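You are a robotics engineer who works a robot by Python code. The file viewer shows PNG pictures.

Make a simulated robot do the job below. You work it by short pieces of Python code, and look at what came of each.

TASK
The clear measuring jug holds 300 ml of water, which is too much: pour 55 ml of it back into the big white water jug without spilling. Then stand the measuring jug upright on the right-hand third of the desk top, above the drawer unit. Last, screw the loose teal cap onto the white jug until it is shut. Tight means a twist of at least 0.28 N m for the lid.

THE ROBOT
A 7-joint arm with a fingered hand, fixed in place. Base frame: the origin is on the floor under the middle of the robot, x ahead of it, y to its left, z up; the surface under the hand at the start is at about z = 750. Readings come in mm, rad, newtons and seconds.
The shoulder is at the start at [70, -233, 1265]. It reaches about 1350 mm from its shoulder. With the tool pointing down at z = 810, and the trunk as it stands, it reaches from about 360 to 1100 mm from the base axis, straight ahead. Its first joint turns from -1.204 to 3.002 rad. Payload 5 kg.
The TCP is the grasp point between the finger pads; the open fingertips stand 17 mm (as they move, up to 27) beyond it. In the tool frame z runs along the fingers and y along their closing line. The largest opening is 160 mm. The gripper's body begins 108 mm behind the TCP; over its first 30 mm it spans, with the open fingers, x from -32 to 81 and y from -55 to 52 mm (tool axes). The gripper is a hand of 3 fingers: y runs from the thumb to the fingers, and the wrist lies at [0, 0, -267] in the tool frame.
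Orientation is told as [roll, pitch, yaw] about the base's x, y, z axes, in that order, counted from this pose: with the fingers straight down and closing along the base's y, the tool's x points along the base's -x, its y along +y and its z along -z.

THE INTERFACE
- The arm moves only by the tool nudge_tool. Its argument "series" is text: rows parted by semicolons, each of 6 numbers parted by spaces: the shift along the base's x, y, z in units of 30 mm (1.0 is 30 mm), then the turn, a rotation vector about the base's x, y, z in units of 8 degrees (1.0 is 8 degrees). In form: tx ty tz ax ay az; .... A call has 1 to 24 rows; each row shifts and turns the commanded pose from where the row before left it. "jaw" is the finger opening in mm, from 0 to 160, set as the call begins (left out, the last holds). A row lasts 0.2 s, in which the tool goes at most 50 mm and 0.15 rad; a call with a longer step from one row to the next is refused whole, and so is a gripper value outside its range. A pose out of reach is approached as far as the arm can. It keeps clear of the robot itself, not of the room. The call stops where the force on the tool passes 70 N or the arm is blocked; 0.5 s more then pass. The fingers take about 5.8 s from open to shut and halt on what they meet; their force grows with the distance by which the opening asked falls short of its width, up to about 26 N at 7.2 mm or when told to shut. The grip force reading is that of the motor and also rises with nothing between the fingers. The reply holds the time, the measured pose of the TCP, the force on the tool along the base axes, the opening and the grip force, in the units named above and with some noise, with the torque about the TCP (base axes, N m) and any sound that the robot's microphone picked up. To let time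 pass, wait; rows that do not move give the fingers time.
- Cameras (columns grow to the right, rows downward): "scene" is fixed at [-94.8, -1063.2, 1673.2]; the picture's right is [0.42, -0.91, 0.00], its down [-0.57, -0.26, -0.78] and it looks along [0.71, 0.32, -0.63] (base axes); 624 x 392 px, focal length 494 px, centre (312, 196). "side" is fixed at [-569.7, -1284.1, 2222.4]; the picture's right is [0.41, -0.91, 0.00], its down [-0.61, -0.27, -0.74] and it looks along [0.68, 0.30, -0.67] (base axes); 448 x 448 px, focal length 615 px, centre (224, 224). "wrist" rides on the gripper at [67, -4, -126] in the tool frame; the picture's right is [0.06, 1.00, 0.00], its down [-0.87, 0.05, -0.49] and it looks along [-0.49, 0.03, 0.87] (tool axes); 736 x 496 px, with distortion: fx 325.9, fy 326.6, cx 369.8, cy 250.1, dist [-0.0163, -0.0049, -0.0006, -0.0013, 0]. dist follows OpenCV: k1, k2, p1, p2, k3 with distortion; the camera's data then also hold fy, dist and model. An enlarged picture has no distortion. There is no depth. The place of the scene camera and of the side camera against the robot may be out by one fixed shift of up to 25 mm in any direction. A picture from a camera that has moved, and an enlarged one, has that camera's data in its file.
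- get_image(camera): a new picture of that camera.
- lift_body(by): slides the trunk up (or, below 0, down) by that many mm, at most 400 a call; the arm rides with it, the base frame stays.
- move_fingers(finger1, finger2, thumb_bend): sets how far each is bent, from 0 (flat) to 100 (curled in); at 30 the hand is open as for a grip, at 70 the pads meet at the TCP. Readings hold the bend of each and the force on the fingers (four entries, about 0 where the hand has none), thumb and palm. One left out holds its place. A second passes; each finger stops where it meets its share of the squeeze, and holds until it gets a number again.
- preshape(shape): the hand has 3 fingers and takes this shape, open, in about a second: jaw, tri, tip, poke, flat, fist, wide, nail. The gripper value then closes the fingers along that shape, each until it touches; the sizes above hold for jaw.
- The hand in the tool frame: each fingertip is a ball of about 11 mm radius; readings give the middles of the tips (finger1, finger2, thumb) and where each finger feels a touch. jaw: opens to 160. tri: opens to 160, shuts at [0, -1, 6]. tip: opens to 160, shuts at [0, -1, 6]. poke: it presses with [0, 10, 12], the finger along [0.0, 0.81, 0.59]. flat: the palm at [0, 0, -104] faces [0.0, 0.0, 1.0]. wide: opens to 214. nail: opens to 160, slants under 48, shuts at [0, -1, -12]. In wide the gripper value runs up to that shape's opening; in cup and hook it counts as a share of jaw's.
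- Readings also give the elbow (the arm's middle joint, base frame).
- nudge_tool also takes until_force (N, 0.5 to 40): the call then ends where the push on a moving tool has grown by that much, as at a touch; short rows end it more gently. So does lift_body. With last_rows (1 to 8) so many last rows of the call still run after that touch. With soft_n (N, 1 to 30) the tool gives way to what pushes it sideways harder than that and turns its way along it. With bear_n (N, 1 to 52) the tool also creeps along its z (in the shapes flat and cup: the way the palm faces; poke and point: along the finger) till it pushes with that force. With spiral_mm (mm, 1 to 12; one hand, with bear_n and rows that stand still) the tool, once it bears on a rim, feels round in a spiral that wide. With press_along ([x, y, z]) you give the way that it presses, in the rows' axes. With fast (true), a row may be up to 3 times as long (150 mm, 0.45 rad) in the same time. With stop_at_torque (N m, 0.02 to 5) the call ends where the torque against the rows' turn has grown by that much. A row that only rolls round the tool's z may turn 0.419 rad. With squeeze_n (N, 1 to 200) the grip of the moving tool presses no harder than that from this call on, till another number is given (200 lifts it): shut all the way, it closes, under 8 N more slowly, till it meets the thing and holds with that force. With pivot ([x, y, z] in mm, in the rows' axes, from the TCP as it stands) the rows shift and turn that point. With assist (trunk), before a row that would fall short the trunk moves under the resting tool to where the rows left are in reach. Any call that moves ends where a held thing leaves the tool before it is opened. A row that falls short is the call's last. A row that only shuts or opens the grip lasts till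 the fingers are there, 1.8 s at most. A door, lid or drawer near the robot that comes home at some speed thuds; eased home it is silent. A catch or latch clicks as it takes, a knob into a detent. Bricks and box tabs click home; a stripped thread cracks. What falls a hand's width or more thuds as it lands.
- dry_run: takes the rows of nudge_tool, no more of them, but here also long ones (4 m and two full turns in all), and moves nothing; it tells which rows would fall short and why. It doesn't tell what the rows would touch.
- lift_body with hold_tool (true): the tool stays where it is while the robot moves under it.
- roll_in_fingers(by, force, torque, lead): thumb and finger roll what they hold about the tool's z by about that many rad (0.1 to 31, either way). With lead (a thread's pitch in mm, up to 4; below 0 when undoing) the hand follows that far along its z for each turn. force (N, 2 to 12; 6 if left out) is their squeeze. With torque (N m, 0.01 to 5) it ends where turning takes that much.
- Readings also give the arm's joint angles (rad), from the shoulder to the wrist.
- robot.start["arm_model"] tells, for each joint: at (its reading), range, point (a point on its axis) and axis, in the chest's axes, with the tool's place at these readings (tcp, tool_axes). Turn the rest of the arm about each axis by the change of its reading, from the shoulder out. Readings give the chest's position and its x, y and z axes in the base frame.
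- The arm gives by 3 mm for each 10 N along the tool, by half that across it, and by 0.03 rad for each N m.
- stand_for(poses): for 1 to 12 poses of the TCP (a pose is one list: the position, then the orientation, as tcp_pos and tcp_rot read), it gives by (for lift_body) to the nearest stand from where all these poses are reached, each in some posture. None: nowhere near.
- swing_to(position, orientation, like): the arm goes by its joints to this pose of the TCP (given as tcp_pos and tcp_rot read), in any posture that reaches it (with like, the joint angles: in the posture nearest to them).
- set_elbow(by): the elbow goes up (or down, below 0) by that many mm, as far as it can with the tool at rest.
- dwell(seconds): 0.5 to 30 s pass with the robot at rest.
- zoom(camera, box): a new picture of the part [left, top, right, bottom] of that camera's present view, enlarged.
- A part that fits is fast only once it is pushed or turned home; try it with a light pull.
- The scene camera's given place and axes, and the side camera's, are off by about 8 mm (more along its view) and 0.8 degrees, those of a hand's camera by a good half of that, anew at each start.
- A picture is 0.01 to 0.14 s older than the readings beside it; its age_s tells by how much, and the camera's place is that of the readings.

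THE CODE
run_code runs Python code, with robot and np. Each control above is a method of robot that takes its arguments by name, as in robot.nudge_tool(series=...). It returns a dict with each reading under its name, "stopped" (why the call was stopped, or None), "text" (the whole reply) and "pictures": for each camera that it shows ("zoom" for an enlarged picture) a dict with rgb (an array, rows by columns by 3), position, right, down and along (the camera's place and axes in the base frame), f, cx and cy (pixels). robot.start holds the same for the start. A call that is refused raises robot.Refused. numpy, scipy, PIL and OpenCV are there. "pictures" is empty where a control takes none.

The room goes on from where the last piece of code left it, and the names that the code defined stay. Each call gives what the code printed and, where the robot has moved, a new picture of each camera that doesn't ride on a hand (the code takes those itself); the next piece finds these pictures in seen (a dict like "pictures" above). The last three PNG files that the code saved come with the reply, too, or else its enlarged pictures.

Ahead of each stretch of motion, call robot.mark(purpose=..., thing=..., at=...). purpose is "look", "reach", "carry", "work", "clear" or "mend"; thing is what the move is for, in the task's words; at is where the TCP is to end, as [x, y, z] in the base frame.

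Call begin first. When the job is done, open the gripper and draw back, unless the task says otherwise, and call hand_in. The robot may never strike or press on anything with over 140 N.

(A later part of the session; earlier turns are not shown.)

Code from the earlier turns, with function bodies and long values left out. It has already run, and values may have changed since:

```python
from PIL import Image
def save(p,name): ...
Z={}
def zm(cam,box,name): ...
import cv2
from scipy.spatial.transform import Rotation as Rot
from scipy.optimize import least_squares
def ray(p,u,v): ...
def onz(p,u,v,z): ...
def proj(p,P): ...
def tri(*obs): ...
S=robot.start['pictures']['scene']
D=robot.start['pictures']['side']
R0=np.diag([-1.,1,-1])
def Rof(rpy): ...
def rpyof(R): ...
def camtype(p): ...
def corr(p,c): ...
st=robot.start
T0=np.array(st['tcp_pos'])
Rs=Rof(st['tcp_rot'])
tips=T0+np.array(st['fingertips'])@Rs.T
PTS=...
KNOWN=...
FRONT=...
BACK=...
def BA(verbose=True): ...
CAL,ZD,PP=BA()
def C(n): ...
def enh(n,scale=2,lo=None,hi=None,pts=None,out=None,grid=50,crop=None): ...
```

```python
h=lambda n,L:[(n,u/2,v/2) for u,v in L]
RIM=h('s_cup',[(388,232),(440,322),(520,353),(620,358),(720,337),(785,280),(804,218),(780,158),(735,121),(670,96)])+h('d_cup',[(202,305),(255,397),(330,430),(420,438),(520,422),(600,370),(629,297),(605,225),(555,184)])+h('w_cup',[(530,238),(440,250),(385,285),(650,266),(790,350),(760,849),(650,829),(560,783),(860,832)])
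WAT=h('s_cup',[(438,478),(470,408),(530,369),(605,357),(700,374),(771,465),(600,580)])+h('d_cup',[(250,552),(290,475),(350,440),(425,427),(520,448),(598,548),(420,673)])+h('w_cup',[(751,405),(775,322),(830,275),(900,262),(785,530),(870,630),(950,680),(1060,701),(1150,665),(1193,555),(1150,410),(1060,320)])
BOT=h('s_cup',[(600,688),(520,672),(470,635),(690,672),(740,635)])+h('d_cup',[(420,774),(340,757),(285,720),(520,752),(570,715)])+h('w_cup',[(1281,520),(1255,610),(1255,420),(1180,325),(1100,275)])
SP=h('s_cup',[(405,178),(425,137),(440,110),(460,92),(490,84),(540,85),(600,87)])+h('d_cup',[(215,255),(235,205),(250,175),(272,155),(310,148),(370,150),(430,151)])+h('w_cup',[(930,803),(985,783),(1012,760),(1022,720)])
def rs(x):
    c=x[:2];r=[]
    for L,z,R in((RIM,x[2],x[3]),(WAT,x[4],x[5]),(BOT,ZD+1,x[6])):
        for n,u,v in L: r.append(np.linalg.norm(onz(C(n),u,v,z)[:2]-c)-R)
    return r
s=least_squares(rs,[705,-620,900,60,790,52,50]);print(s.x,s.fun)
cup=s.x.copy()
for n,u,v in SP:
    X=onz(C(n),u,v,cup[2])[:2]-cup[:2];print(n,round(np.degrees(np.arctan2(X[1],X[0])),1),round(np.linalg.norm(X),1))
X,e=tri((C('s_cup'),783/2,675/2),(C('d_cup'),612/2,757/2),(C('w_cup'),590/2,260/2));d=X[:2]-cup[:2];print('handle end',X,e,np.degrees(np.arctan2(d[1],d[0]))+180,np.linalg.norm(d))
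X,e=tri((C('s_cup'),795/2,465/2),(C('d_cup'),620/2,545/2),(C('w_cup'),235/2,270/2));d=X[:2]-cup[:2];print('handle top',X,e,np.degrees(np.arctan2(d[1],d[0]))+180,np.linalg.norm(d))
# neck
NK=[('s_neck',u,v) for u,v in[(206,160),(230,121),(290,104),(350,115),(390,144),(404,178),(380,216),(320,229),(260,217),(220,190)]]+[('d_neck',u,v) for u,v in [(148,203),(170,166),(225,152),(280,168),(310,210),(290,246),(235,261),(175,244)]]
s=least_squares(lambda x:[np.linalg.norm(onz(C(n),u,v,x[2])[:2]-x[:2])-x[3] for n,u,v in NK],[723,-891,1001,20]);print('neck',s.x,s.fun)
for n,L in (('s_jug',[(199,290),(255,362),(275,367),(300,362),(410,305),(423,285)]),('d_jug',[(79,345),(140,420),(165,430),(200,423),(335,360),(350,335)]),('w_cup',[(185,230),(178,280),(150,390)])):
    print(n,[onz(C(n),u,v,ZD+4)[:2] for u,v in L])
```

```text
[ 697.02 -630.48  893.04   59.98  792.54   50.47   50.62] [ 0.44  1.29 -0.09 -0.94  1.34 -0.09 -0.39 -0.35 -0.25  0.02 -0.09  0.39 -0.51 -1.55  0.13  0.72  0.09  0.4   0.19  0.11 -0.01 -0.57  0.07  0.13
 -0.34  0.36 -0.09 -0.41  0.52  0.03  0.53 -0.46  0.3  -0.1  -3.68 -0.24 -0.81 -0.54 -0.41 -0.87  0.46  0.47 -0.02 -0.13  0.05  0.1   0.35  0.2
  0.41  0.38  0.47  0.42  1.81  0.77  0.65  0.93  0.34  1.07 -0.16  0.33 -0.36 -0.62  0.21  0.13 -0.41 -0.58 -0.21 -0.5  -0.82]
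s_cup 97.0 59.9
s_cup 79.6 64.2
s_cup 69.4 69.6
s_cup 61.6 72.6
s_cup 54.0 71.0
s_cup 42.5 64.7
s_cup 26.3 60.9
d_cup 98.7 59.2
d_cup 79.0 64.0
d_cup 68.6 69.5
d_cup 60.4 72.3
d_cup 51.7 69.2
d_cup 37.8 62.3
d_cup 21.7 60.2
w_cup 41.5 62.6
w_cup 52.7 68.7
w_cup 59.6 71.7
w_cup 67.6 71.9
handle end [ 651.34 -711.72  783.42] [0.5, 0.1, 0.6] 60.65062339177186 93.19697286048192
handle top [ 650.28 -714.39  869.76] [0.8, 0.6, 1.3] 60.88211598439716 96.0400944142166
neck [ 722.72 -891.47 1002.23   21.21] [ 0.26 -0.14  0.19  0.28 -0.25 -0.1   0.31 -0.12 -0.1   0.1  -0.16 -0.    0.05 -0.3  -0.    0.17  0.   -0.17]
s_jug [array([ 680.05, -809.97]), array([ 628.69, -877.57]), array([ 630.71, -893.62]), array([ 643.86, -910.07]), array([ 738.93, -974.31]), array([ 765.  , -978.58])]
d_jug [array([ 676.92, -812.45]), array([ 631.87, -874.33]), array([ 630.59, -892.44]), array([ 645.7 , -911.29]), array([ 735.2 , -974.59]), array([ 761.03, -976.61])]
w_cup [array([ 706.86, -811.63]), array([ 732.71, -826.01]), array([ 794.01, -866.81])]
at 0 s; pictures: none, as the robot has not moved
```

```python
AM=robot.start['arm_model']
qa=np.array(AM['at']);QR=np.array(AM['range']);JP=np.array(AM['point']);JA=np.array(AM['axis']);JA/=np.linalg.norm(JA,axis=1)[:,None]
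def fk(q,st_=None,dz=0):
    st_=st_ or robot.start
    R=np.eye(3);t=np.zeros(3);pts=[]
    for i in range(7):
        pts.append(R@JP[i]+t)
        Ri=Rot.from_rotvec(JA[i]*(q[i]-qa[i])).as_matrix()
        t=t+R@(JP[i]-Ri@JP[i]);R=R@Ri
    Cx=np.array(st_['chest axes']).T;cp=np.array(st_['chest position'])+[0,0,dz]
    return cp+Cx@(R@np.array(AM['tcp'])+t),Cx@R@np.array(AM['tool_axes']).T,cp+np.array(pts)@Cx.T
def ik(P,R,q0,st_=None,dz=0,w=3):
    def f(q):
        p,r,_=fk(q,st_,dz);return np.r_[p-P,300*Rot.from_matrix(r@R.T).as_rotvec(),w*(q-q0)]
    s=least_squares(f,np.clip(q0,QR[:,0]+1e-3,QR[:,1]-1e-3),bounds=(QR[:,0],QR[:,1]));return s.x,np.linalg.norm(s.fun[:6])
def Rside(az,pitch=0):
    a=np.radians(az);p=np.radians(pitch)
    z=np.array([np.cos(a)*np.cos(p),np.sin(a)*np.cos(p),-np.sin(p)]);y=np.array([np.sin(a),-np.cos(a),0]);return np.stack([np.cross(y,z),y,z],1)
def Rz(d): return Rot.from_euler('z',d,degrees=True).as_matrix()
def Ry(d): return Rot.from_euler('y',d,degrees=True).as_matrix()
def u2(d): return np.array([np.cos(np.radians(d)),np.sin(np.radians(d)),0])
def rows(poses):
    out=[]
    for (p0,r0),(p1,r1) in zip(poses[:-1],poses[1:]):
        out.append(np.r_[(np.array(p1)-p0)/30,np.degrees(Rot.from_matrix(r1@r0.T).as_rotvec())/8])
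    return '; '.join(' '.join('%.5f'%v for v in r) for r in out)
def interp(A,B,n,ease=False):
    rv=Rot.from_matrix(B[1]@A[1].T).as_rotvec();o=[]
    for i in range(1,n+1):
        s=i/n
        if ease: s=s*s*(3-2*s)
        o.append((np.array(A[0])+(np.array(B[0])-A[0])*s,Rot.from_rotvec(rv*s).as_matrix()@A[1]))
    return o
CUP=np.array([697,-630.5,ZD]);SPA=60.7;NECK=np.array([722.7,-891.5,1002.2])
az=-50;Rg=Rside(az);Pg=CUP+[0,0,82]
Rc=Rz(SPA);Rrel=Rc.T@Rg;Prel=Rc.T@(Pg-CUP);LIP=np.array([72,0,143.5])
def pourpose(sa,tilt,lip):
    R=Rz(sa)@Ry(tilt);return lip+R@(Prel-LIP),R@Rrel
way=[(T0,Rs),(Pg-110*Rg[:,2]+[0,0,40],Rside(az,10)),(Pg,Rg),(Pg+[0,0,220],Rg),pourpose(90,30,NECK+[0,-15,110]),pourpose(90,60,NECK+[0,-10,30]),pourpose(90,78,NECK+[0,-8,20]),pourpose(90,0,NECK+[-60,-90,50]),(np.array([655,-1055,Pg[2]]),Rside(-25))]
for dz in (0,-150,-300):
    q=qa.copy();print('dz',dz)
    for A,B in zip(way[:-1],way[1:]):
        em=0
        for P,R in interp(A,B,10):
            q,e=ik(P,R,q,dz=dz);em=max(em,e)
        pts=fk(q,dz=dz)[2];print(B[0],q,round(em,1),'elb',pts[3].round(),'wr',pts[5].round())
r=robot.dry_run(series=rows(way));print(r['text'])
print(robot.stand_for(poses=[list(map(float,np.r_[p,rpyof(R)])) for p,R in way[1:]])['text'])
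```

```text
dz 0
[ 626.29 -546.24  871.54] [-1.15  2.57  0.2   2.23 -1.47 -1.13 -0.35] 104.5 elb [ 519. -534. 1425.] wr [ 482. -420.  996.]
[ 697.   -630.5   831.54] [-1.15  2.28  0.05  2.1   0.16 -1.7  -2.08] 108.2 elb [ 420. -660. 1379.] wr [ 500. -463.  906.]
[ 697.   -630.5  1051.54] [-0.84  2.21  0.03  2.24  0.35 -1.82 -2.5 ] 50.9 elb [ 347. -684. 1460.] wr [ 526. -426. 1052.]
[ 722.7  -999.6  1094.94] [-1.15  2.42 -0.54  1.52 -1.47 -1.99 -0.21] 56.2 elb [ 457. -619. 1402.] wr [ 446. -885. 1044.]
[ 722.7  -990.76 1063.8 ] [-1.15  2.38 -0.45  1.51 -1.44 -2.01 -0.79] 69.1 elb [ 446. -632. 1395.] wr [ 459. -875. 1019.]
[ 722.7  -974.63 1079.84] [-1.15  2.44 -0.53  1.53 -1.24 -2.01 -1.19] 73.4 elb [ 465. -610. 1405.] wr [ 465. -880. 1026.]
[  662.7 -1053.5   990.7] [-1.15  2.32 -0.51  1.62 -1.47 -2.01  0.19] 118.6 elb [ 419. -660. 1384.] wr [ 367. -874.  997.]
[  655.   -1055.     831.54] [-1.15  2.16 -0.27  1.71 -1.47 -1.98 -0.12] 197.8 elb [ 361. -708. 1354.] wr [ 350. -802.  919.]
dz -150
[ 626.29 -546.24  871.54] [-0.81  2.57  0.15  2.41 -1.47 -1.02 -0.45] 93.9 elb [ 439. -535. 1415.] wr [ 467. -411.  988.]
[ 697.   -630.5   831.54] [-1.    2.57  0.08  2.13 -1.47 -1.2  -0.42] 84.6 elb [ 488. -537. 1338.] wr [ 533. -480.  899.]
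[ 697.   -630.5  1051.54] [-0.56  2.57  0.06  2.29 -1.47 -1.07 -0.65] 78.4 elb [ 354. -538. 1494.] wr [ 519. -459. 1088.]
[ 722.7  -999.6  1094.94] [-1.15  2.57 -0.84  1.47 -1.47 -1.9   0.12] 46.8 elb [ 496. -564. 1277.] wr [ 456. -929. 1024.]
[ 722.7  -990.76 1063.8 ] [-1.15  2.48 -0.71  1.38 -1.46 -2.01 -0.48] 27.5 elb [ 472. -598. 1264.] wr [ 473. -944.  982.]
[ 722.7  -974.63 1079.84] [-1.15  2.55 -0.81  1.43 -1.12 -2.01 -1.01] 4.4 elb [ 491. -572. 1274.] wr [ 473. -950.  989.]
[  662.7 -1053.5   990.7] [-1.15  2.46 -0.81  1.54 -1.47 -2.01  0.53] 70.3 elb [ 463. -610. 1261.] wr [ 374. -934.  968.]
[  655.   -1055.     831.54] [-1.15  2.29 -0.48  1.62 -1.47 -1.98  0.14] 116.4 elb [ 410. -668. 1229.] wr [ 364. -866.  833.]
dz -300
[ 626.29 -546.24  871.54] [-0.48  2.57  0.17  2.5  -1.47 -0.86 -0.62] 119.1 elb [ 323. -535. 1368.] wr [ 453. -394.  965.]
[ 697.   -630.5   831.54] [-0.7   2.57  0.05  2.26 -1.47 -1.12 -0.56] 58.4 elb [ 401. -539. 1303.] wr [ 522. -467.  880.]
[ 697.   -630.5  1051.54] [-0.32  2.57  0.13  2.29 -1.47 -0.92 -0.87] 53.2 elb [ 253. -536. 1403.] wr [ 521. -437. 1061.]
[ 722.7  -999.6  1094.94] [-0.26  2.37 -0.93  1.55  1.   -0.52 -2.83] 0.2 elb [ 189. -647. 1329.] wr [ 473. -918. 1048.]
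[ 722.7  -990.76 1063.8 ] [-0.85  2.56 -1.22  1.4   1.47 -1.06 -3.  ] 38.8 elb [ 418. -571. 1252.] wr [ 493. -935. 1006.]
[ 722.7  -974.63 1079.84] [-1.15  2.57 -1.41  1.16  1.47 -1.46 -3.  ] 80.7 elb [ 484. -571. 1142.] wr [ 525. -988.  991.]
[  662.7 -1053.5   990.7] [-0.57  2.44 -1.16  1.51  1.19 -0.64 -2.12] 69.0 elb [ 301. -624. 1299.] wr [ 413. -959.  991.]
[  655.   -1055.     831.54] [-0.72  2.28 -0.99  1.52  1.2  -0.77 -2.32] 0.0 elb [ 310. -682. 1207.] wr [ 413. -942.  832.]
would fall short: row 1, 2, 3, 4, 5, 6, 7, 8 (row 1: joint 2, 5 at its end (1 is at the shoulder); short by 421.0 mm and 2.147 rad; another posture of the arm reaches the last pose; with assist the robot looks for a place from which the rows are in reach)
fingertips at the last pose, as now bent (base frame): [[623.0, -1139.0, 847.0], [623.0, -1139.0, 817.0], [698.0, -973.0, 832.0]]
solution.py:74: UserWarning: Gimbal lock detected. Setting third angle to zero since it is not possible to uniquely determine all angles.
by: -100.0
at 0 s; pictures: scene, side
```

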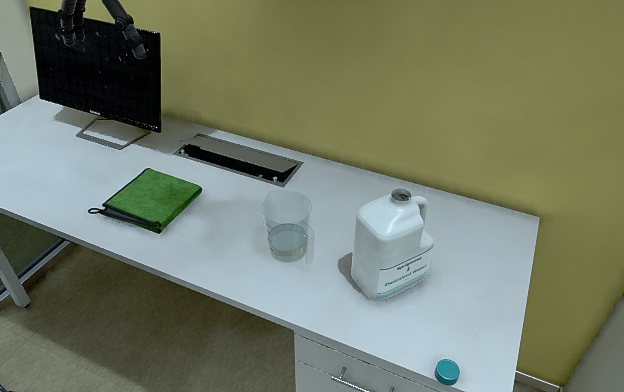

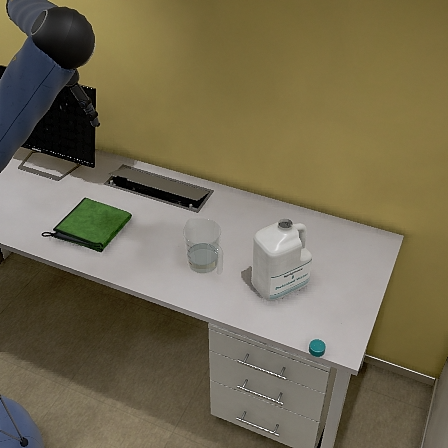

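```python
import warnings; warnings.filterwarnings('ignore')
def rod(a,t):
    K=np.array([[0,-a[2],a[1]],[a[2],0,-a[0]],[-a[1],a[0],0]]);return np.eye(3)+np.sin(t)*K+(1-np.cos(t))*K@K
TCPm=np.array(AM['tcp']);TAm=Rot.from_matrix(np.array(AM['tool_axes']).T).as_matrix()
CH0=np.array(robot.start['chest position']);CX0=Rot.from_matrix(np.array(robot.start['chest axes']).T).as_matrix()
def fkj(q,dz=0):
    R=CX0.copy();t=CH0+[0,0,dz];pts=[];axs=[]
    for i in range(7):
        pts.append(R@JP[i]+t);axs.append(R@JA[i])
        Ri=rod(JA[i],q[i]-qa[i]);t=t+R@(JP[i]-Ri@JP[i]);R=R@Ri
    p=R@TCPm+t;pts=np.array(pts);axs=np.array(axs)
    J=np.r_[np.cross(axs,p-pts).T,300*axs.T]
    return p,R@TAm,pts,J
def ik2(P,R,q0,dz=0,it=60,centre=0.0):
    q=np.array(q0,float)
    for k in range(it):
        p,r,pts,J=fkj(q,dz);e=np.r_[P-p,300*Rot.from_matrix(R@r.T).as_rotvec()]
        if np.linalg.norm(e)<0.05 and (centre==0 or k>8):break
        Ji=J.T@np.linalg.inv(J@J.T+100*np.eye(6));dq=Ji@e
        if centre and k<8:
            g=1/(q-QR[:,0]+.05)**2-1/(QR[:,1]-q+.05)**2;n=np.linalg.svd(J)[2][-1];dq+=n*np.clip(centre*(n@g),-.03,.03)
        m=np.abs(dq).max()
        if m>.4:dq*=.4/m
        q=np.clip(q+dq,QR[:,0],QR[:,1])
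    return q,np.linalg.norm(e)
marg=lambda q:min((q-QR[:,0]).min(),(QR[:,1]-q).min())
rng=np.random.default_rng(0)
def sols(P,R,dz=0,n=60):
    o=[]
    for i in range(n):
        q,e=ik2(P,R,rng.uniform(QR[:,0],QR[:,1]),dz)
        if e<1 and all(np.abs(q-x).max()>0.3 for x in o):o.append(q)
    return sorted(o,key=lambda q:fkj(q,dz)[2][3][2])
def Rdown(yaw): return Rz(yaw)@R0
keys={'grasp':(Pg,Rg),'pour':pourpose(90,76,NECK+[0,-8,20]),'place':(np.array([655,-1055,Pg[2]]),Rside(-25)),'cap':(np.array([519,-1080,768.]),Rdown(90)),'neck':(NECK+[0,0,10],Rdown(90))}
for dz in (0,-150):
  for k,(P,R) in keys.items():
    print(k,dz)
    for q in sols(P,R,dz): print('   ',q,round(marg(q),2),fkj(q,dz)[2][3].round())
```

```text
73. -244.  702.]
    [ 0.13 -0.36  0.7   1.98  0.17 -0.21  1.17] 0.04 [170. -60. 739.]
    [-0.09  0.44 -0.16  1.93  1.13 -0.46  1.6 ] 0.34 [  60. -470.  754.]
    [ 0.03  0.73 -0.54  1.9   1.47 -0.62  1.7 ] 0.0 [ 114. -596.  836.]
    [ 1.4  -0.29  2.57  1.92 -1.27 -0.52  0.53] 0.0 [ 600.  -92. 1142.]
    [ 1.62  1.01 -2.57  1.98 -0.3  -1.89 -1.91] 0.0 [ 389. -698. 1249.]
pour 0
    [ 0.26  0.59  1.04  1.33 -0.94  0.17  0.63] 0.53 [ 206. -575.  837.]
    [-0.08  0.79  0.72  1.4  -0.37  0.39  1.02] 1.07 [  68. -652.  887.]
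    [ 0.69  0.48  1.48  1.22 -1.44 -0.31  0.33] 0.03 [ 379. -525.  895.]
    [ 2.9   2.22 -2.57  1.41 -0.04  0.43  1.25] 0.0 [  24. -695.  945.]
    [-0.32  1.01  0.49  1.41  0.15  0.42  1.38] 0.83 [  11. -718.  983.]
    [-0.62  1.44  0.04  1.33  0.95  0.16  1.92] 0.52 [  60. -792. 1186.]
    [-0.21  1.55 -0.54  1.3   1.1   0.05  2.02] 0.37 [  95. -795. 1227.]
    [ 0.96  1.56 -1.74  1.29  1.13  0.03  2.04] 0.34 [ 102. -795. 1234.]
    [ 1.76  1.55 -2.57  1.29  1.15  0.01  2.05] 0.0 [ 108. -795. 1240.]
    [ 1.74  0.6   2.4   1.37 -0.7  -1.95 -1.39] 0.06 [ 516. -574. 1311.]
place 0
    [ 0.09  0.49  1.04  1.28 -0.66 -0.04  1.81] 0.81 [ 130. -528.  788.]
    [ 0.52  0.37  1.57  1.2  -1.08 -0.47  1.33] 0.39 [ 324. -473.  823.]
    [-0.14  0.64  0.76  1.31 -0.33  0.09  2.12] 0.88 [  37. -590.  830.]
    [ 2.97  2.47 -2.42  1.32 -0.27  0.1   2.18] 0.0 [  24. -602.  841.]
    [-0.34  0.84  0.48  1.33  0.05  0.13  2.47] 0.53 [ -19. -665.  914.]
    [ 1.1   0.49  2.31  1.16 -1.24 -1.25  0.65] 0.23 [ 488. -525. 1024.]
    [-0.5   1.19  0.03  1.29  0.57  0.    2.95] 0.05 [   2. -755. 1063.]
    [ 1.4   0.57  2.39  1.32 -0.25 -1.51 -0.49] 0.18 [ 519. -557. 1160.]
    [ 0.34  1.47 -1.34  1.23  0.94 -0.28 -2.94] 0.06 [ 109. -789. 1179.]
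    [ 1.44  0.61  2.32  1.31  0.44 -1.51 -1.12] 0.24 [ 507. -579. 1180.]
    [ 1.45  0.68  2.33  1.25  0.87 -1.46 -1.55] 0.23 [ 483. -609. 1187.]
    [ 0.74  1.47 -1.82  1.22  0.98 -0.33 -2.9 ] 0.11 [ 126. -789. 1190.]
    [ 1.34  1.42 -2.57  1.21  1.06 -0.43 -2.8 ] 0.0 [ 164. -787. 1210.]
    [ 1.51  0.86  2.53  1.16  1.24 -1.24 -2.09] 0.04 [ 417. -675. 1212.]
cap 0
    [ 0.51  0.73  0.94  0.99 -0.2  -1.86  2.22] 0.15 [ 285. -630.  927.]
    [ 0.55  0.74  1.03  0.95 -0.56 -1.87  2.51] 0.14 [ 294. -635.  939.]
    [ 0.5   0.79  0.67  0.92  0.69 -1.87  1.5 ] 0.14 [ 278. -649.  945.]
    [ 0.56  0.84  0.52  0.79  1.07 -1.89  1.17] 0.11 [ 290. -664.  976.]
    [ 0.64  0.8   1.12  0.76 -1.13 -1.9   3.  ] 0.0 [ 303. -662.  982.]
    [ 0.7   0.88  1.1   0.59 -1.41 -1.88 -3.  ] 0.0 [ 296. -689. 1021.]
    [ 0.74  0.88  0.39  0.54  1.47 -1.85  0.77] 0.0 [ 329. -677. 1033.]
    [1.41 0.83 1.83 0.6  1.4  0.06 0.13] 0.07 [ 418. -672. 1198.]
    [ 1.38  1.33 -1.75  0.67 -1.3   0.25 -2.19] 0.16 [ 238. -770. 1225.]
    [-1.15  1.9   0.24  0.87 -0.84  0.66 -1.77] 0.0 [ 260. -762. 1309.]
    [ 1.83  0.9   2.38  0.9   0.75  0.7  -0.48] 0.18 [ 394. -691. 1321.]
    [ 1.94  0.95  2.52  0.97  0.44  0.78 -0.73] 0.04 [ 369. -704. 1349.]
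    [-1.11  2.13 -0.47  1.    0.1   0.81 -1.  ] 0.05 [ 339. -719. 1362.]
neck 0
    [-1.02  2.06  0.76  0.95 -1.47  0.38 -1.78] 0.0 [ 329. -717. 1393.]
    [ 2.2   1.04 -2.57  0.99 -1.38  0.49 -1.74] 0.0 [ 331. -709. 1416.]
    [1.98 0.44 1.99 1.04 1.23 0.62 0.07] 0.23 [ 529. -504. 1448.]
    [-0.8   2.22  0.16  1.08 -1.08  0.72 -1.54] 0.35 [ 343. -679. 1475.]
    [ 2.19  0.5   2.3   1.17  0.71  0.86 -0.29] 0.26 [ 475. -529. 1521.]
    [-0.77  2.47 -0.41  1.22 -0.23  0.94 -0.95] 0.1 [ 393. -597. 1549.]
    [-0.83  2.55 -0.6   1.22  0.17  0.94 -0.67] 0.01 [ 425. -564. 1550.]
    [ 2.32  0.6   2.57  1.23  0.13  0.94 -0.7 ] 0.0 [ 421. -568. 1551.]
grasp -150
    [ 0.04  0.13  0.18  2.16  0.83 -0.56  1.2 ] 0.35 [ 129. -312.  560.]
    [ 0.29 -0.38  0.7   2.17  0.22 -0.47  0.98] 0.02 [248. -46. 615.]
    [ 0.07  0.69 -0.34  2.12  1.47 -0.73  1.36] 0.0 [ 138. -584.  679.]
    [ 0.39  1.11 -0.56  2.12 -1.47 -2.   -1.79] 0.0 [ 202. -729.  880.]
    [ 0.81  1.27 -1.14  2.15 -1.12 -1.93 -1.86] 0.08 [ 226. -760.  987.]
    [ 1.29  1.3  -1.73  2.16 -0.86 -1.89 -1.94] 0.12 [ 248. -765. 1057.]
    [ 1.59 -0.4   2.45  2.15 -1.11 -0.62  0.52] 0.0 [ 597.  -37. 1095.]
    [ 1.88  1.2  -2.49  2.17 -0.44 -1.86 -2.08] 0.07 [ 292. -750. 1153.]
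    [-1.07  2.09  0.29  2.18 -0.06 -1.84 -2.22] 0.08 [ 340. -717. 1220.]
    [-1.03  2.37 -0.04  2.17  0.57 -1.86 -2.45] 0.12 [ 435. -625. 1290.]
    [-1.08  2.57 -0.2   2.15  0.96 -1.9  -2.58] 0.0 [ 499. -546. 1302.]
pour -150
    [ 0.2   0.76  0.92  1.48 -0.75  0.12  0.94] 0.71 [ 168. -644.  742.]
    [ 0.54  0.61  1.14  1.41 -1.16 -0.14  0.69] 0.31 [ 309. -584.  744.]
    [-0.1   0.93  0.77  1.51 -0.36  0.25  1.2 ] 1.0 [  65. -701.  800.]
    [ 0.85  0.52  1.4   1.35 -1.47 -0.46  0.52] 0.0 [ 424. -547.  809.]
    [ 2.85  2.1  -2.42  1.52 -0.11  0.28  1.37] 0.11 [  22. -731.  855.]
    [-1.04  1.34  0.86  1.5   0.54  0.2   1.8 ] 0.11 [  -4. -788. 1043.]
    [ 1.51  0.43  1.61  1.42  1.14 -2.01 -2.45] 0.0 [ 565. -501. 1084.]
    [ 1.72  1.75 -2.04  1.48  0.68  0.15  1.89] 0.53 [   8. -793. 1088.]
    [ 1.39  1.72 -1.8   1.47  0.76  0.12  1.94] 0.7 [  19. -795. 1115.]
    [ 0.81  1.72 -1.35  1.46  0.88  0.05  2.02] 0.58 [  40. -795. 1154.]
    [-0.17  1.86 -0.73  1.41  1.18 -0.16  2.21] 0.28 [ 121. -780. 1242.]
    [ 1.93  0.54  2.24  1.46 -0.89 -1.95 -1.12] 0.06 [ 515. -548. 1259.]
    [ 2.75  1.2   2.45  1.38  1.31 -0.29  2.28] 0.11 [ 166. -767. 1271.]
    [-0.61  2.05 -0.71  1.35  1.47 -0.46  2.35] 0.0 [ 229. -744. 1293.]
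place -150
    [ 0.01  0.61  0.98  1.49 -0.61 -0.18  2.09] 0.86 [  93. -584.  674.]
    [ 0.6   0.41  1.49  1.41 -1.13 -0.63  1.57] 0.33 [ 354. -491.  702.]
    [ 2.97  2.42 -2.29  1.5  -0.41 -0.1   2.27] 0.0 [  25. -628.  715.]
    [ 2.71  2.24 -2.44  1.52 -0.1  -0.05  2.54] 0.12 [ -40. -691.  804.]
    [ 1.03  0.42  1.9   1.36 -1.37 -1.07  1.21] 0.1 [ 490. -495.  846.]
    [-0.64  1.06  0.61  1.52  0.14 -0.05  2.74] 0.26 [ -59. -734.  890.]
    [ 2.42  2.03 -2.55  1.51  0.22 -0.06  2.81] 0.02 [ -58. -747.  921.]
    [-0.99  1.26  0.6   1.5   0.44 -0.11  3.  ] 0.0 [ -39. -776. 1007.]
    [ 1.51  0.48  2.19  1.48 -0.67 -1.54  0.07] 0.37 [ 553. -519. 1064.]
    [ 1.54  0.46  2.15  1.51 -0.35 -1.54 -0.21] 0.42 [ 557. -514. 1079.]
    [ 1.56  0.46  2.09  1.52  0.02 -1.55 -0.54] 0.46 [ 558. -514. 1088.]
    [ 1.56  0.49  2.02  1.49  0.55 -1.54 -1.  ] 0.47 [ 549. -529. 1094.]
    [ 1.65  0.66  2.08  1.37  1.34 -1.4  -1.87] 0.12 [ 494. -605. 1128.]
    [ 0.95  1.69 -1.75  1.47  0.75 -0.26 -2.99] 0.01 [  40. -796. 1128.]
    [ 0.2   1.71 -1.14  1.46  0.85 -0.33 -2.9 ] 0.1 [  77. -795. 1161.]
    [-0.24  1.76 -0.83  1.45  0.93 -0.4  -2.82] 0.18 [ 114. -791. 1186.]
    [ 2.53  1.27  2.48  1.43  1.05 -0.53 -2.7 ] 0.09 [ 177. -778. 1215.]
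    [-0.79  1.96 -0.65  1.41  1.13 -0.63 -2.6 ] 0.33 [ 227. -763. 1228.]
cap -150
    [1.71 0.79 1.73 0.74 1.47 0.26 0.03] 0.0 [ 435. -661. 1159.]
    [ 2.18  1.32 -2.57  0.79 -1.38  0.38 -2.14] 0.0 [ 220. -773. 1181.]
    [-0.84  1.87  0.32  0.84 -1.28  0.5  -2.06] 0.18 [ 224. -768. 1204.]
    [ 1.98  0.81  2.05  0.93  1.07  0.68 -0.27] 0.4 [ 410. -664. 1244.]
    [-0.7   2.   -0.18  0.98 -0.91  0.76 -1.77] 0.46 [ 245. -747. 1266.]
    [-1.04  2.31 -0.98  1.    0.81  0.8  -0.47] 0.11 [ 389. -669. 1278.]
    [ 2.2   0.85  2.26  1.05  0.57  0.86 -0.66] 0.31 [ 367. -675. 1300.]
    [-0.7   2.13 -0.48  1.07 -0.44  0.88 -1.41] 0.44 [ 278. -720. 1308.]
    [-0.84  2.26 -0.77  1.09  0.25  0.91 -0.9 ] 0.31 [ 338. -686. 1317.]
    [ 2.41  0.97  2.57  1.09 -0.25  0.91 -1.27] 0.0 [ 294. -709. 1317.]
    [-0.75  2.19 -0.62  1.1  -0.13  0.91 -1.18] 0.37 [ 304. -703. 1320.]
neck -150
    [2.12 0.47 1.89 0.87 1.47 0.74 0.28] 0.0 [ 491. -519. 1356.]
    [-0.7   2.35  0.04  0.97 -1.23  0.91 -1.69] 0.22 [ 352. -634. 1394.]
    [-0.64  2.45 -0.23  1.09 -0.83  1.06 -1.4 ] 0.12 [ 354. -601. 1434.]
    [-0.64  2.54 -0.47  1.16 -0.31  1.12 -1.02] 0.02 [ 367. -564. 1460.]
    [ 2.49  0.56  2.57  1.18 -0.05  1.13 -0.83] 0.0 [ 378. -550. 1465.]
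at 0 s; pictures: none, as the robot has not moved
```

```python
Ppre=Pg-150*Rg[:,2]+[0,0,110];Rpre=Rside(az,5)
for q in sols(Ppre,Rpre,0,60): print('   ',q,round(marg(q),2),fkj(q)[2][3].round())
for q in sols(Pg,Rg,0,40): print(' g ',q,round(marg(q),2),fkj(q)[2][3].round())
qp,e=ik2(Ppre,Rpre,[-0.3,0.45,0.0,2.2,0.9,-0.4,1.6]);print(qp,e)
for s in np.linspace(0,1,11):
    p,r,pts,_=fkj(qa+(qp-qa)*s);d=(Ppre-T0)/np.linalg.norm(Ppre-T0);v=p-T0;print(p.round(),round(np.linalg.norm(v-d*(v@d))),r[:,2],pts[3].round(),pts[5].round())
# capacity against tilt
def capacity(tilt,spout=True,head=0):
    zz=np.arange(3.5+.25,143.5,.5);r=48+(zz-3.5)*9.3/140
    t=np.radians(tilt);xl=70.5 if spout else 57.3
    lev=-xl*np.sin(t)+143.5*np.cos(t)+head
    x0=np.clip((zz*np.cos(t)-lev)/np.sin(t)/r,-1,1)
    return ((r*r*(np.arccos(x0)-x0*np.sqrt(1-x0*x0))).sum()*.5)/1000
for t in range(56,78,2):print(t,round(capacity(t)),round(capacity(t,False)))
```

```text
[-0.13 -0.01 -0.    2.37  1.04 -0.48  1.  ] 0.15 [  36. -229.  703.]
    [-0.09  0.29 -0.25  2.36  1.41 -0.51  1.03] 0.06 [  57. -386.  723.]
    [-0.06 -0.4   0.33  2.37  0.56 -0.44  0.95] 0.0 [ 74. -26. 742.]
 g  [-0.1   0.23  0.05  1.95  0.89 -0.36  1.5 ] 0.57 [  53. -365.  717.]
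 g  [ 0.03  0.73 -0.54  1.9   1.47 -0.62  1.7 ] 0.0 [ 114. -596.  836.]
 g  [ 1.4  -0.29  2.57  1.92 -1.27 -0.52  0.53] 0.0 [ 600.  -92. 1142.]
 g  [ 1.61  1.01 -2.54  1.97 -0.33 -1.89 -1.89] 0.02 [ 386. -700. 1246.]
[-0.12  0.12 -0.1   2.36  1.19 -0.49  1.01] 0.0001925393825128701
[ 654. -220. 1240.] 4 [ 0. -0. -1.] [ 332. -519. 1674.] [ 654. -219. 1507.]
[ 689. -262. 1227.] 41 [ 0.16  0.28 -0.95] [ 279. -629. 1607.] [ 647. -336. 1479.]
[ 717. -293. 1222.] 77 [ 0.34  0.52 -0.78] [ 221. -716. 1515.] [ 626. -433. 1430.]
[ 737. -322. 1230.] 109 [ 0.52  0.68 -0.51] [ 163. -772. 1402.] [ 597. -504. 1366.]
[ 746. -358. 1247.] 143 [ 0.68  0.71 -0.17] [ 110. -796. 1276.] [ 565. -547. 1292.]
[ 744. -407. 1261.] 178 [0.79 0.58 0.17] [  67. -784. 1144.] [ 532. -563. 1215.]
[ 728. -468. 1258.] 209 [0.84 0.32 0.44] [  37. -738. 1017.] [ 503. -552. 1141.]
[ 699. -530. 1223.] 220 [ 0.83 -0.04  0.56] [  19. -661.  902.] [ 478. -519. 1074.]
[ 664. -572. 1152.] 194 [ 0.77 -0.4   0.49] [  15. -558.  807.] [ 458. -465. 1020.]
[ 629. -573. 1052.] 120 [ 0.7  -0.67  0.26] [  23. -434.  740.] [ 442. -395.  983.]
[ 601. -516.  942.] 0 [ 0.64 -0.76 -0.09] [  39. -297.  706.] [ 430. -312.  965.]
56 318 464
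58 275 420
60 234 376
62 196 334
64 161 293
66 128 254
68 99 218
70 72 183
72 49 150
74 30 120
76 15 92
at 0 s; pictures: none, as the robot has not moved
```

```python
def dev(qp,P):
    d=(P-T0)/np.linalg.norm(P-T0);m=0
    for s in np.linspace(0,1,21):
        v=fkj(qa+(qp-qa)*s)[0]-T0;m=max(m,np.linalg.norm(v-d*(v@d)))
    return round(m)
for back,up,pit in ((120,140,0),(120,140,8),(120,140,15),(100,150,0),(100,150,10),(130,100,0)):
    P=Pg-back*Rg[:,2]+[0,0,up];R=Rside(az,pit)
    for q0 in ([-.1,-.2,.2,2.3,.7,-.4,1],[-.1,.1,-.1,2.3,1.1,-.4,1]):
        q,e=ik2(P,R,q0);print(back,up,pit,q,round(e,1),dev(q,P),fkj(q)[2][3].round())
print(robot.stand_for(poses=[list(map(float,np.r_[Pg,rpyof(Rg)]))])['text'])
print(robot.stand_for(poses=[list(map(float,np.r_[Pg-120*Rg[:,2]+[0,0,140],rpyof(Rside(az,8))]))])['text'])
print(robot.stand_for(poses=[list(map(float,np.r_[Pg+[0,0,220],rpyof(Rg)]))])['text'])
```

```text
120 140 0 [-0.07 -0.19  0.21  2.34  0.7  -0.42  1.02] 0.0 217 [  70. -135.  711.]
120 140 0 [-0.1   0.13 -0.05  2.33  1.09 -0.46  1.07] 0.0 214 [  54. -306.  707.]
120 140 8 [ 0.02 -0.25  0.25  2.38  0.8  -0.59  0.85] 0.0 269 [ 120. -106.  719.]
120 140 8 [-0.02  0.06 -0.    2.38  1.17 -0.62  0.88] 0.0 264 [  99. -270.  704.]
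120 140 15 [ 0.14 -0.31  0.3   2.41  0.93 -0.71  0.63] 0.0 338 [182. -74. 737.]
120 140 15 [ 0.09 -0.02  0.06  2.4   1.28 -0.74  0.65] 0.0 328 [ 155. -226.  708.]
100 150 0 [-0.03 -0.17  0.24  2.33  0.7  -0.46  1.02] 0.0 231 [  92. -149.  709.]
100 150 0 [-0.06  0.15 -0.02  2.32  1.09 -0.5   1.07] 0.0 228 [  72. -318.  708.]
100 150 10 [ 0.1  -0.24  0.28  2.37  0.84 -0.66  0.78] 0.0 304 [ 160. -111.  723.]
100 150 10 [ 0.05  0.06  0.04  2.36  1.2  -0.69  0.82] 0.0 296 [ 133. -270.  706.]
130 100 0 [-0.13 -0.2   0.2   2.3   0.68 -0.35  1.1 ] 0.0 209 [  34. -132.  712.]
130 100 0 [-0.16  0.13 -0.07  2.29  1.08 -0.4   1.16] 0.0 206 [  20. -307.  709.]
by: 0.0
by: 0.0
by: 0.0
at 0 s; pictures: scene, side
```

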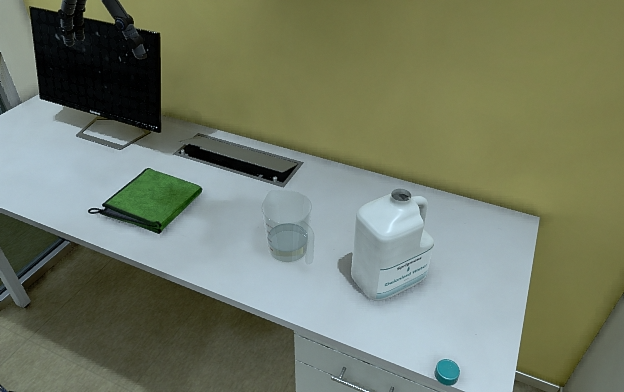

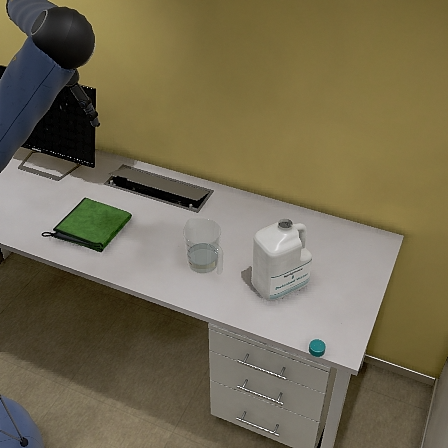

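```python
Ppre=Pg-145*Rg[:,2]+[0,0,135];Rpre=Rside(az,-2)
qp,e=ik2(Ppre,Rpre,[-.15,.2,-.1,2.3,1.15,-.4,1.1]);print(Ppre,qp,e,dev(qp,Ppre),rpyof(Rpre),np.abs(Rof(rpyof(Rpre))-Rpre).max())
L=lambda a:[float(v) for v in a]
robot.mark(purpose='reach',thing='clear measuring jug',at=L(Pg))
def show(r):
    global last;last=r
    print('stopped',r['stopped']);print(r['text'])
try:
    r=robot.swing_to(position=L(Ppre),orientation=L(rpyof(Rpre)),like=L(qp));show(r)
    p=robot.get_image(camera='wrist')['pictures']['wrist'];Z['w1']=p;save(p,'w1.png')
except robot.Refused as e: print('refused',e)
```

```text
[ 603.8  -519.42  966.54] [-0.14  0.17 -0.13  2.35  1.16 -0.39  1.09] 0.0025445984099937394 193 [-3.14  1.54 -0.87] 4.440892098500626e-16
refused it found no way there; nothing moved
at 0 s; pictures: scene, side
```

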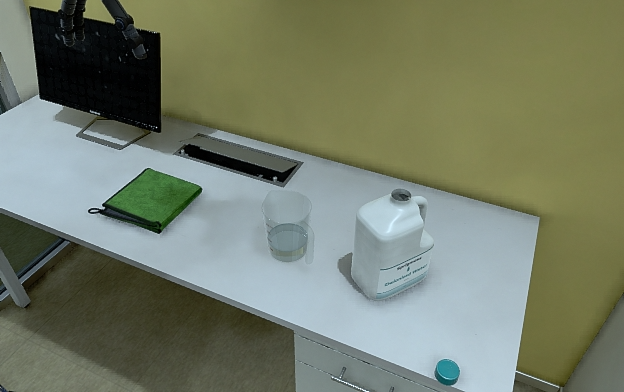

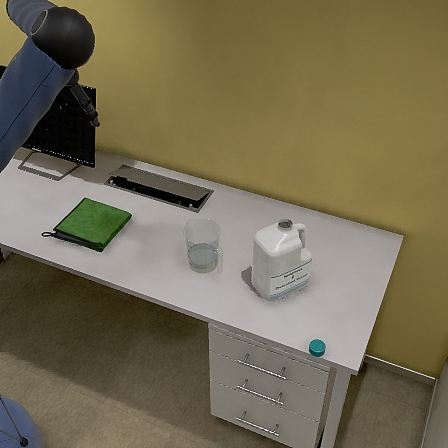

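```python
Rpre=Rside(az,0)
rv=Rot.from_matrix(Rpre@Rs.T).as_rotvec();th=np.linalg.norm(rv);rv2=rv/th*(th-2*np.pi);print(np.degrees(th),rv/th)
def sim(path,q0,dz=0,pr=True,centre=0.02,step=3):
    q=np.array(q0,float);em=0
    for i,(P,R) in enumerate(path):
        q,e=ik2(P,R,q,dz,centre=centre);em=max(em,e)
        if pr and (i%step==0 or i==len(path)-1):print(i,np.round(P),q,round(e,1),fkj(q,dz)[2][3].round())
    return q,em
ss=np.linspace(0,1,25)
p1=[(T0+(Ppre-T0)*s,Rot.from_rotvec(rv2*s).as_matrix()@Rs) for s in ss]
qp,e=ik2(Ppre,Rpre,qp)
p2=[(T0+(Ppre-T0)*s,fkj(qa+(qp-qa)*s)[1]) for s in ss]
p3=[fkj(qa+(qp-qa)*s)[:2] for s in ss]
for p in (p1,p2,p3):
    sim(p,qa);print(robot.dry_run(series=rows(p))['text'])
```

```text
145.30427422503843 [-0.67  0.31  0.67]
0 [ 658. -223. 1238.] [-0.62  2.5   0.96  1.97 -1.32  0.68  1.18] 0.0 [ 359. -544. 1635.]
3 [ 651. -260. 1204.] [-0.46  2.24  0.74  2.15 -0.95  0.52  1.57] 0.0 [ 260. -657. 1584.]
6 [ 644. -297. 1170.] [-0.28  1.96  0.5   2.3  -0.75  0.25  1.8 ] 0.0 [ 166. -747. 1475.]
9 [ 638. -334. 1136.] [-0.02  1.42  0.35  2.43 -0.93 -0.08  1.87] 0.0 [ 104. -791. 1190.]
12 [ 631. -371. 1102.] [-0.39  1.07  0.6   2.51 -0.73 -0.36  1.82] 0.0 [   3. -736. 1019.]
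15 [ 624. -408. 1068.] [-0.46  0.74  0.45  2.51 -0.3  -0.55  1.58] 14.8 [ -80. -626.  889.]
18 [ 617. -445. 1034.] [-0.4   0.37  0.26  2.51  0.13 -0.58  1.25] 0.0 [ -99. -446.  771.]
21 [ 611. -482. 1000.] [-0.3   0.2   0.04  2.45  0.66 -0.5   1.07] 0.0 [ -56. -349.  728.]
24 [ 604. -519.  967.] [-0.13  0.03 -0.02  2.36  1.02 -0.41  1.04] 0.0 [  34. -250.  703.]
would fall short: row 13, 14, 15, 16, 17, 18 (row 13: joint 4 at its end (1 is at the shoulder); short by 12.0 mm and 0.105 rad; another posture of the arm reaches the last pose; with assist the robot looks for a place from which the rows are in reach)
fingertips at the last pose, as now bent (base frame): [[538.0, -581.0, 982.0], [538.0, -580.0, 952.0], [676.0, -462.0, 967.0]]
0 [ 658. -223. 1238.] [-0.61  2.5   0.96  1.97 -1.32  0.68  1.18] 0.0 [ 358. -544. 1636.]
3 [ 651. -260. 1204.] [-0.45  2.21  0.72  2.15 -0.9   0.53  1.25] 0.0 [ 249. -672. 1570.]
6 [ 644. -297. 1170.] [-0.25  1.83  0.43  2.27 -0.65  0.34  1.16] 0.0 [ 142. -774. 1408.]
9 [ 638. -334. 1136.] [-0.2   1.15  0.5   2.31 -0.8   0.19  0.93] 0.0 [  59. -754. 1049.]
12 [ 631. -371. 1102.] [-0.36  0.74  0.52  2.3  -0.53  0.21  0.75] 0.0 [ -40. -626.  876.]
15 [ 624. -408. 1068.] [-0.39  0.41  0.39  2.26 -0.19  0.27  0.72] 0.0 [ -90. -474.  781.]
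18 [ 617. -445. 1034.] [-0.37  0.23  0.18  2.25  0.26  0.23  0.84] 0.0 [ -94. -371.  744.]
21 [ 611. -482. 1000.] [-0.29  0.16 -0.02  2.28  0.74  0.    0.99] 0.0 [ -50. -325.  722.]
24 [ 604. -519.  967.] [-0.13  0.03 -0.02  2.36  1.02 -0.41  1.04] 0.0 [  34. -250.  703.]
every row is in reach
fingertips at the last pose, as now bent (base frame): [[537.0, -580.0, 982.0], [537.0, -580.0, 952.0], [676.0, -462.0, 967.0]]
0 [ 654. -220. 1240.] [-0.61  2.51  0.96  1.98 -1.32  0.68  1.19] 0.0 [ 357. -543. 1638.]
3 [ 695. -270. 1223.] [-0.49  2.25  0.74  2.03 -0.92  0.58  1.19] 0.0 [ 270. -657. 1578.]
6 [ 724. -305. 1222.] [-0.4   1.97  0.55  2.08 -0.57  0.44  1.19] 0.0 [ 192. -743. 1472.]
9 [ 741. -342. 1237.] [-0.26  1.69  0.33  2.13 -0.26  0.3   1.17] 0.0 [ 124. -791. 1330.]
12 [ 741. -396. 1256.] [-0.11  1.18  0.31  2.17 -0.26  0.14  1.07] 0.0 [  83. -758. 1058.]
15 [ 721. -468. 1253.] [-0.14  0.8   0.36  2.22 -0.06  0.01  1.04] 0.0 [  52. -646.  881.]
18 [ 684. -537. 1202.] [-0.15  0.48  0.3   2.27  0.24 -0.12  1.03] 0.0 [  32. -506.  773.]
21 [ 641. -567. 1099.] [-0.15  0.25  0.16  2.32  0.62 -0.26  1.04] 0.0 [  24. -379.  723.]
24 [ 604. -519.  967.] [-0.13  0.03 -0.01  2.36  1.01 -0.41  1.04] 0.0 [  34. -248.  703.]
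would fall short: row 17, 18, 19, 20, 21, 22, 23, 24 (row 17: joint 1, 5 at its end (1 is at the shoulder); short by 8.0 mm and 0.052 rad; another posture of the arm reaches the last pose; with assist the robot looks for a place from which the rows are in reach)
fingertips at the last pose, as now bent (base frame): [[542.0, -585.0, 980.0], [542.0, -585.0, 950.0], [680.0, -467.0, 965.0]]
at 0 s; pictures: scene, side
```

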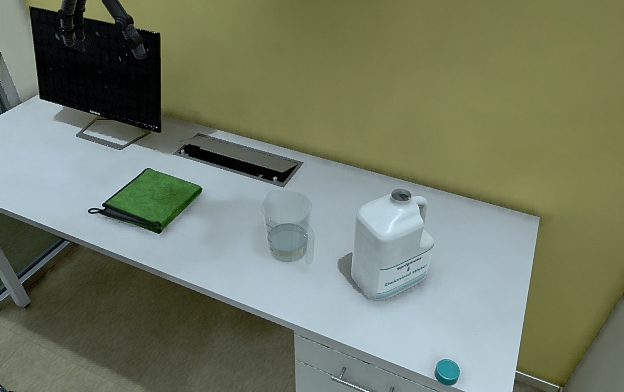

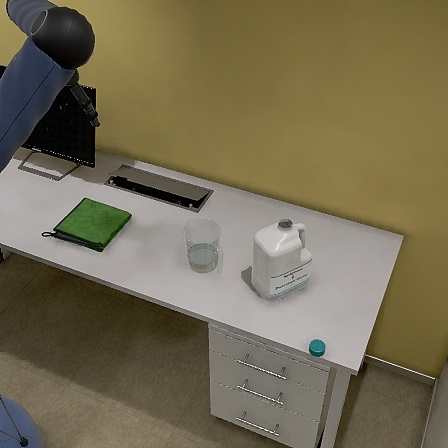

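```python
def slerp(Ra,Rb,s): return Rot.from_rotvec(Rot.from_matrix(Rb@Ra.T).as_rotvec()*s).as_matrix()@Ra
def pathA(s,w,b):
    Ra=Rot.from_rotvec(rv2*s).as_matrix()@Rs;Rb=fkj(qa+(qp-qa)*s)[1]
    return T0+(Ppre-T0)*s+np.array([b,0,0])*np.sin(np.pi*s),slerp(Ra,Rb,w if 0<s<1 else 0)
def tot(p): return sum(np.linalg.norm(Rot.from_matrix(b[1]@a[1].T).as_rotvec()) for a,b in zip(p[:-1],p[1:]))
rest=[(Pg-100*Rg[:,2]+[0,0,15],Rg),(Pg,Rg),(Pg+[-60,-20,270],Rside(-45)),pourpose(95,30,NECK+[0,-15,110]),pourpose(95,68,NECK+[0,-8,20]),pourpose(90,0,NECK+[-60,-90,50]),(np.array([655,-1055,Pg[2]]),Rside(-25))]
for w,b in ((0,40),(0.3,30),(0.3,0),(0.5,0),(0.5,30)):
    p=[pathA(s,w,b) for s in np.linspace(0,1,15)]
    print(w,b,tot(p),max(x[1][2,2] for x in p),robot.dry_run(series=rows(p+rest))['text'].split('\n')[0])
```

```text
0 40 3.7471473047319344 0.09625513061931794 every row is in reach
0.3 30 3.7729242380854946 0.23320444306451396 every row is in reach
0.3 0 3.7729242380854946 0.23320444306451396 every row is in reach
0.5 0 3.818744341653167 0.3289371394996106 every row is in reach
0.5 30 3.818744341653167 0.3289371394996106 every row is in reach
at 0 s; pictures: scene, side
```

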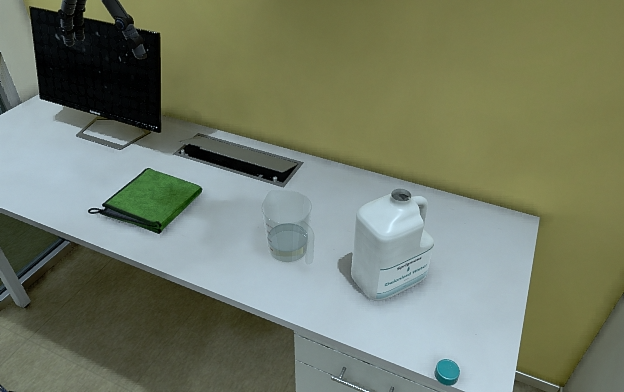

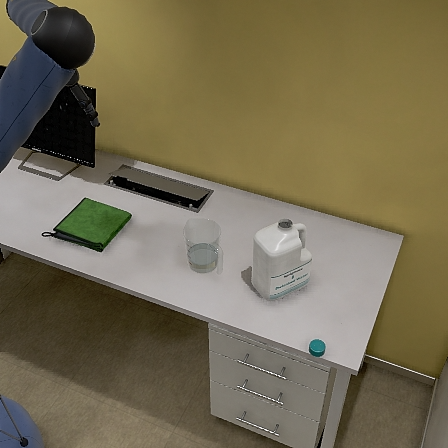

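```python
p=[pathA(s,0,42) for s in np.linspace(0,0.95,25)]
t=robot.dry_run(series=rows(p))['text'];print(t)
def meas(r=None):
    r=r or last;return np.array(r['tcp_pos'],float),Rof(r['tcp_rot'])
def brief(r):
    global last;last=r
    P,R=meas(r)
    print('t',r['t'],'stopped',r['stopped'],'pos',P,'err',P-CMD[0],np.degrees(Rot.from_matrix(R@CMD[1].T).as_rotvec()),'F',r['ft_force'],'T',r['torque'],'w',r['grip_width'],'gf',r['grip_force'],'q',r['joint angles'],'elb',r['elbow'],'chest',r['chest position'])
def go(path,**kw):
    global CMD
    r=robot.nudge_tool(series=rows([CMD]+list(path)),**kw)
    CMD=path[-1]
    brief(r)
    if r['stopped']: CMD=meas(r);print(r['text'])
    return r
def wpic(name):
    r=robot.get_image(camera='wrist');p=r['pictures']['wrist'];Z[name]=p;save(p,name+'.png');return p
def zm(cam,box,name):
    r=robot.zoom(camera=cam,box=[int(round(b)) for b in box]); p=r['pictures']['zoom']; Z[name]=p; save(p,name+'.png'); return p
CMD=(T0,Rs)
if t.startswith('every'):
    r=go(p[1:]);print(r['text']);wpic('w1')
```

```text
every row is in reach
fingertips at the last pose, as now bent (base frame): [[558.0, -571.0, 1008.0], [556.0, -575.0, 979.0], [678.0, -439.0, 970.0]]
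t 6.0 stopped None pos [ 611.3 -503.8  982.9] err [-1.78  0.81  2.81] [-0.04  0.24 -0.01] F [-1.1, -0.7, -0.2] T [-0.02, 0.0, -0.03] w 159.7 gf 0.2 q [-0.168, 0.281, -0.171, 2.396, 1.131, -0.463, 1.028] elb [16.0, -385.1, 726.4] chest [2.9, -5.7, 1264.7]
t: 6.0
tcp_pos: [611.3, -503.8, 982.9]
tcp_rot: [1.918, 1.43, -1.97]
ft_force: [-1.1, -0.7, -0.2]
torque: [-0.02, 0.0, -0.03]
grip_width: 159.7
grip_force: 0.2
shape: jaw
bend: [30.0, 30.0, 30.0]
finger forces: [0.0, 0.0, 0.1, 0.0, 0.1, 0.1]
fingertips: [[15.2, 90.1, 5.6], [-15.3, 90.3, 6.2], [-0.3, -91.3, 5.2]]
joint angles: [-0.168, 0.281, -0.171, 2.396, 1.131, -0.463, 1.028]
elbow: [16.0, -385.1, 726.4]
joints allow a turn about the tool's z of: [1.92, -4.014]
trunk travel left (down, up): [-655.0, 285.0]
chest position: [2.9, -5.7, 1264.7]
chest axes: [[1.0, 0.0001, -0.0015], [-0.0001, 1.0, 0.0035], [0.0015, -0.0035, 1.0]]
at 6 s; pictures: scene, side, w1.png
```

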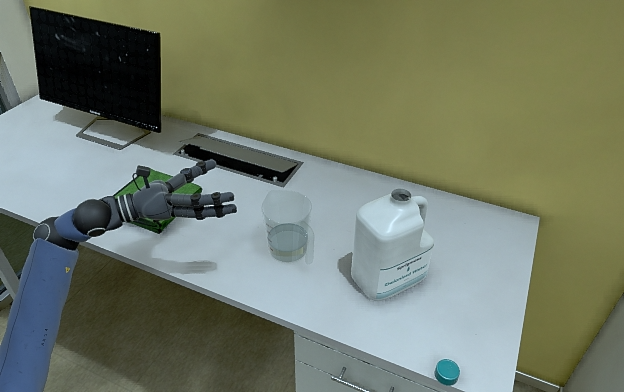

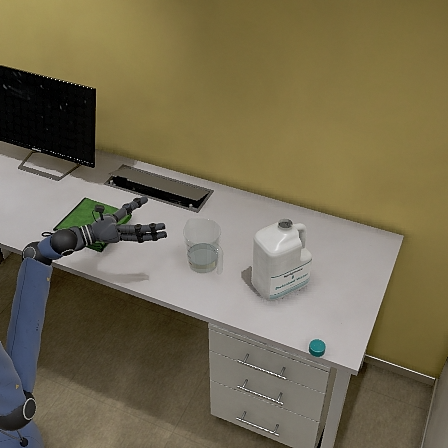

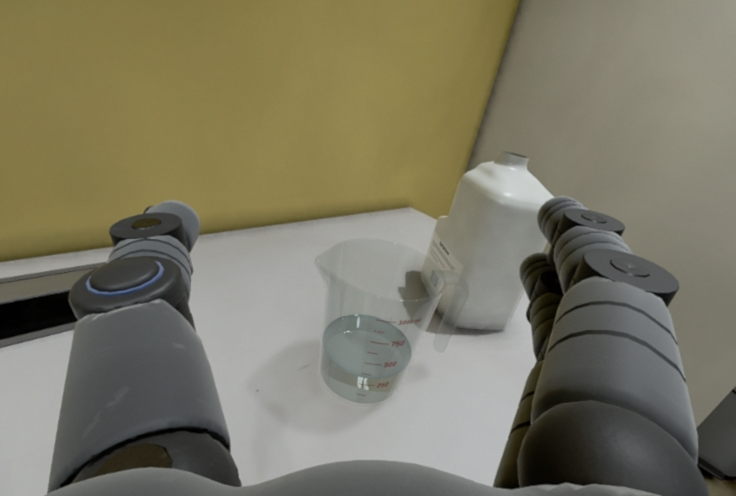

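```python
r=robot.get_image(camera='wrist');print(r['text']);ST1=r
zm('wrist',[290,225,490,415],'w1_cup');zm('wrist',[450,130,574,214],'w1_neck');zm('wrist',[350,170,474,254],'w1_corner');zm('wrist',[0,250,150,360],'w1_tray');zm('scene',[20,140,250,284],'s1_hand');zm('scene',[150,150,254,225],'s1_tips');zm('side',[105,185,180,260],'d1_tips')
def circ(c,r,z,n=72): return np.array([[c[0]+r*np.cos(a),c[1]+r*np.sin(a),z] for a in np.linspace(0,2*np.pi,n,endpoint=False)])
enh('w1_cup',pts=[circ(cup,cup[3],cup[2]),circ(cup,cup[5],cup[4]),circ(cup,cup[6],ZD+1)],lo=60)
enh('w1_neck',1,pts=[circ(NECK,21.2,NECK[2],24)],lo=0)
enh('s1_hand',2,lo=0)
```

```text
taken
at 6 s; pictures: w1_cup_e.png, w1_neck_e.png, s1_hand_e.png
```

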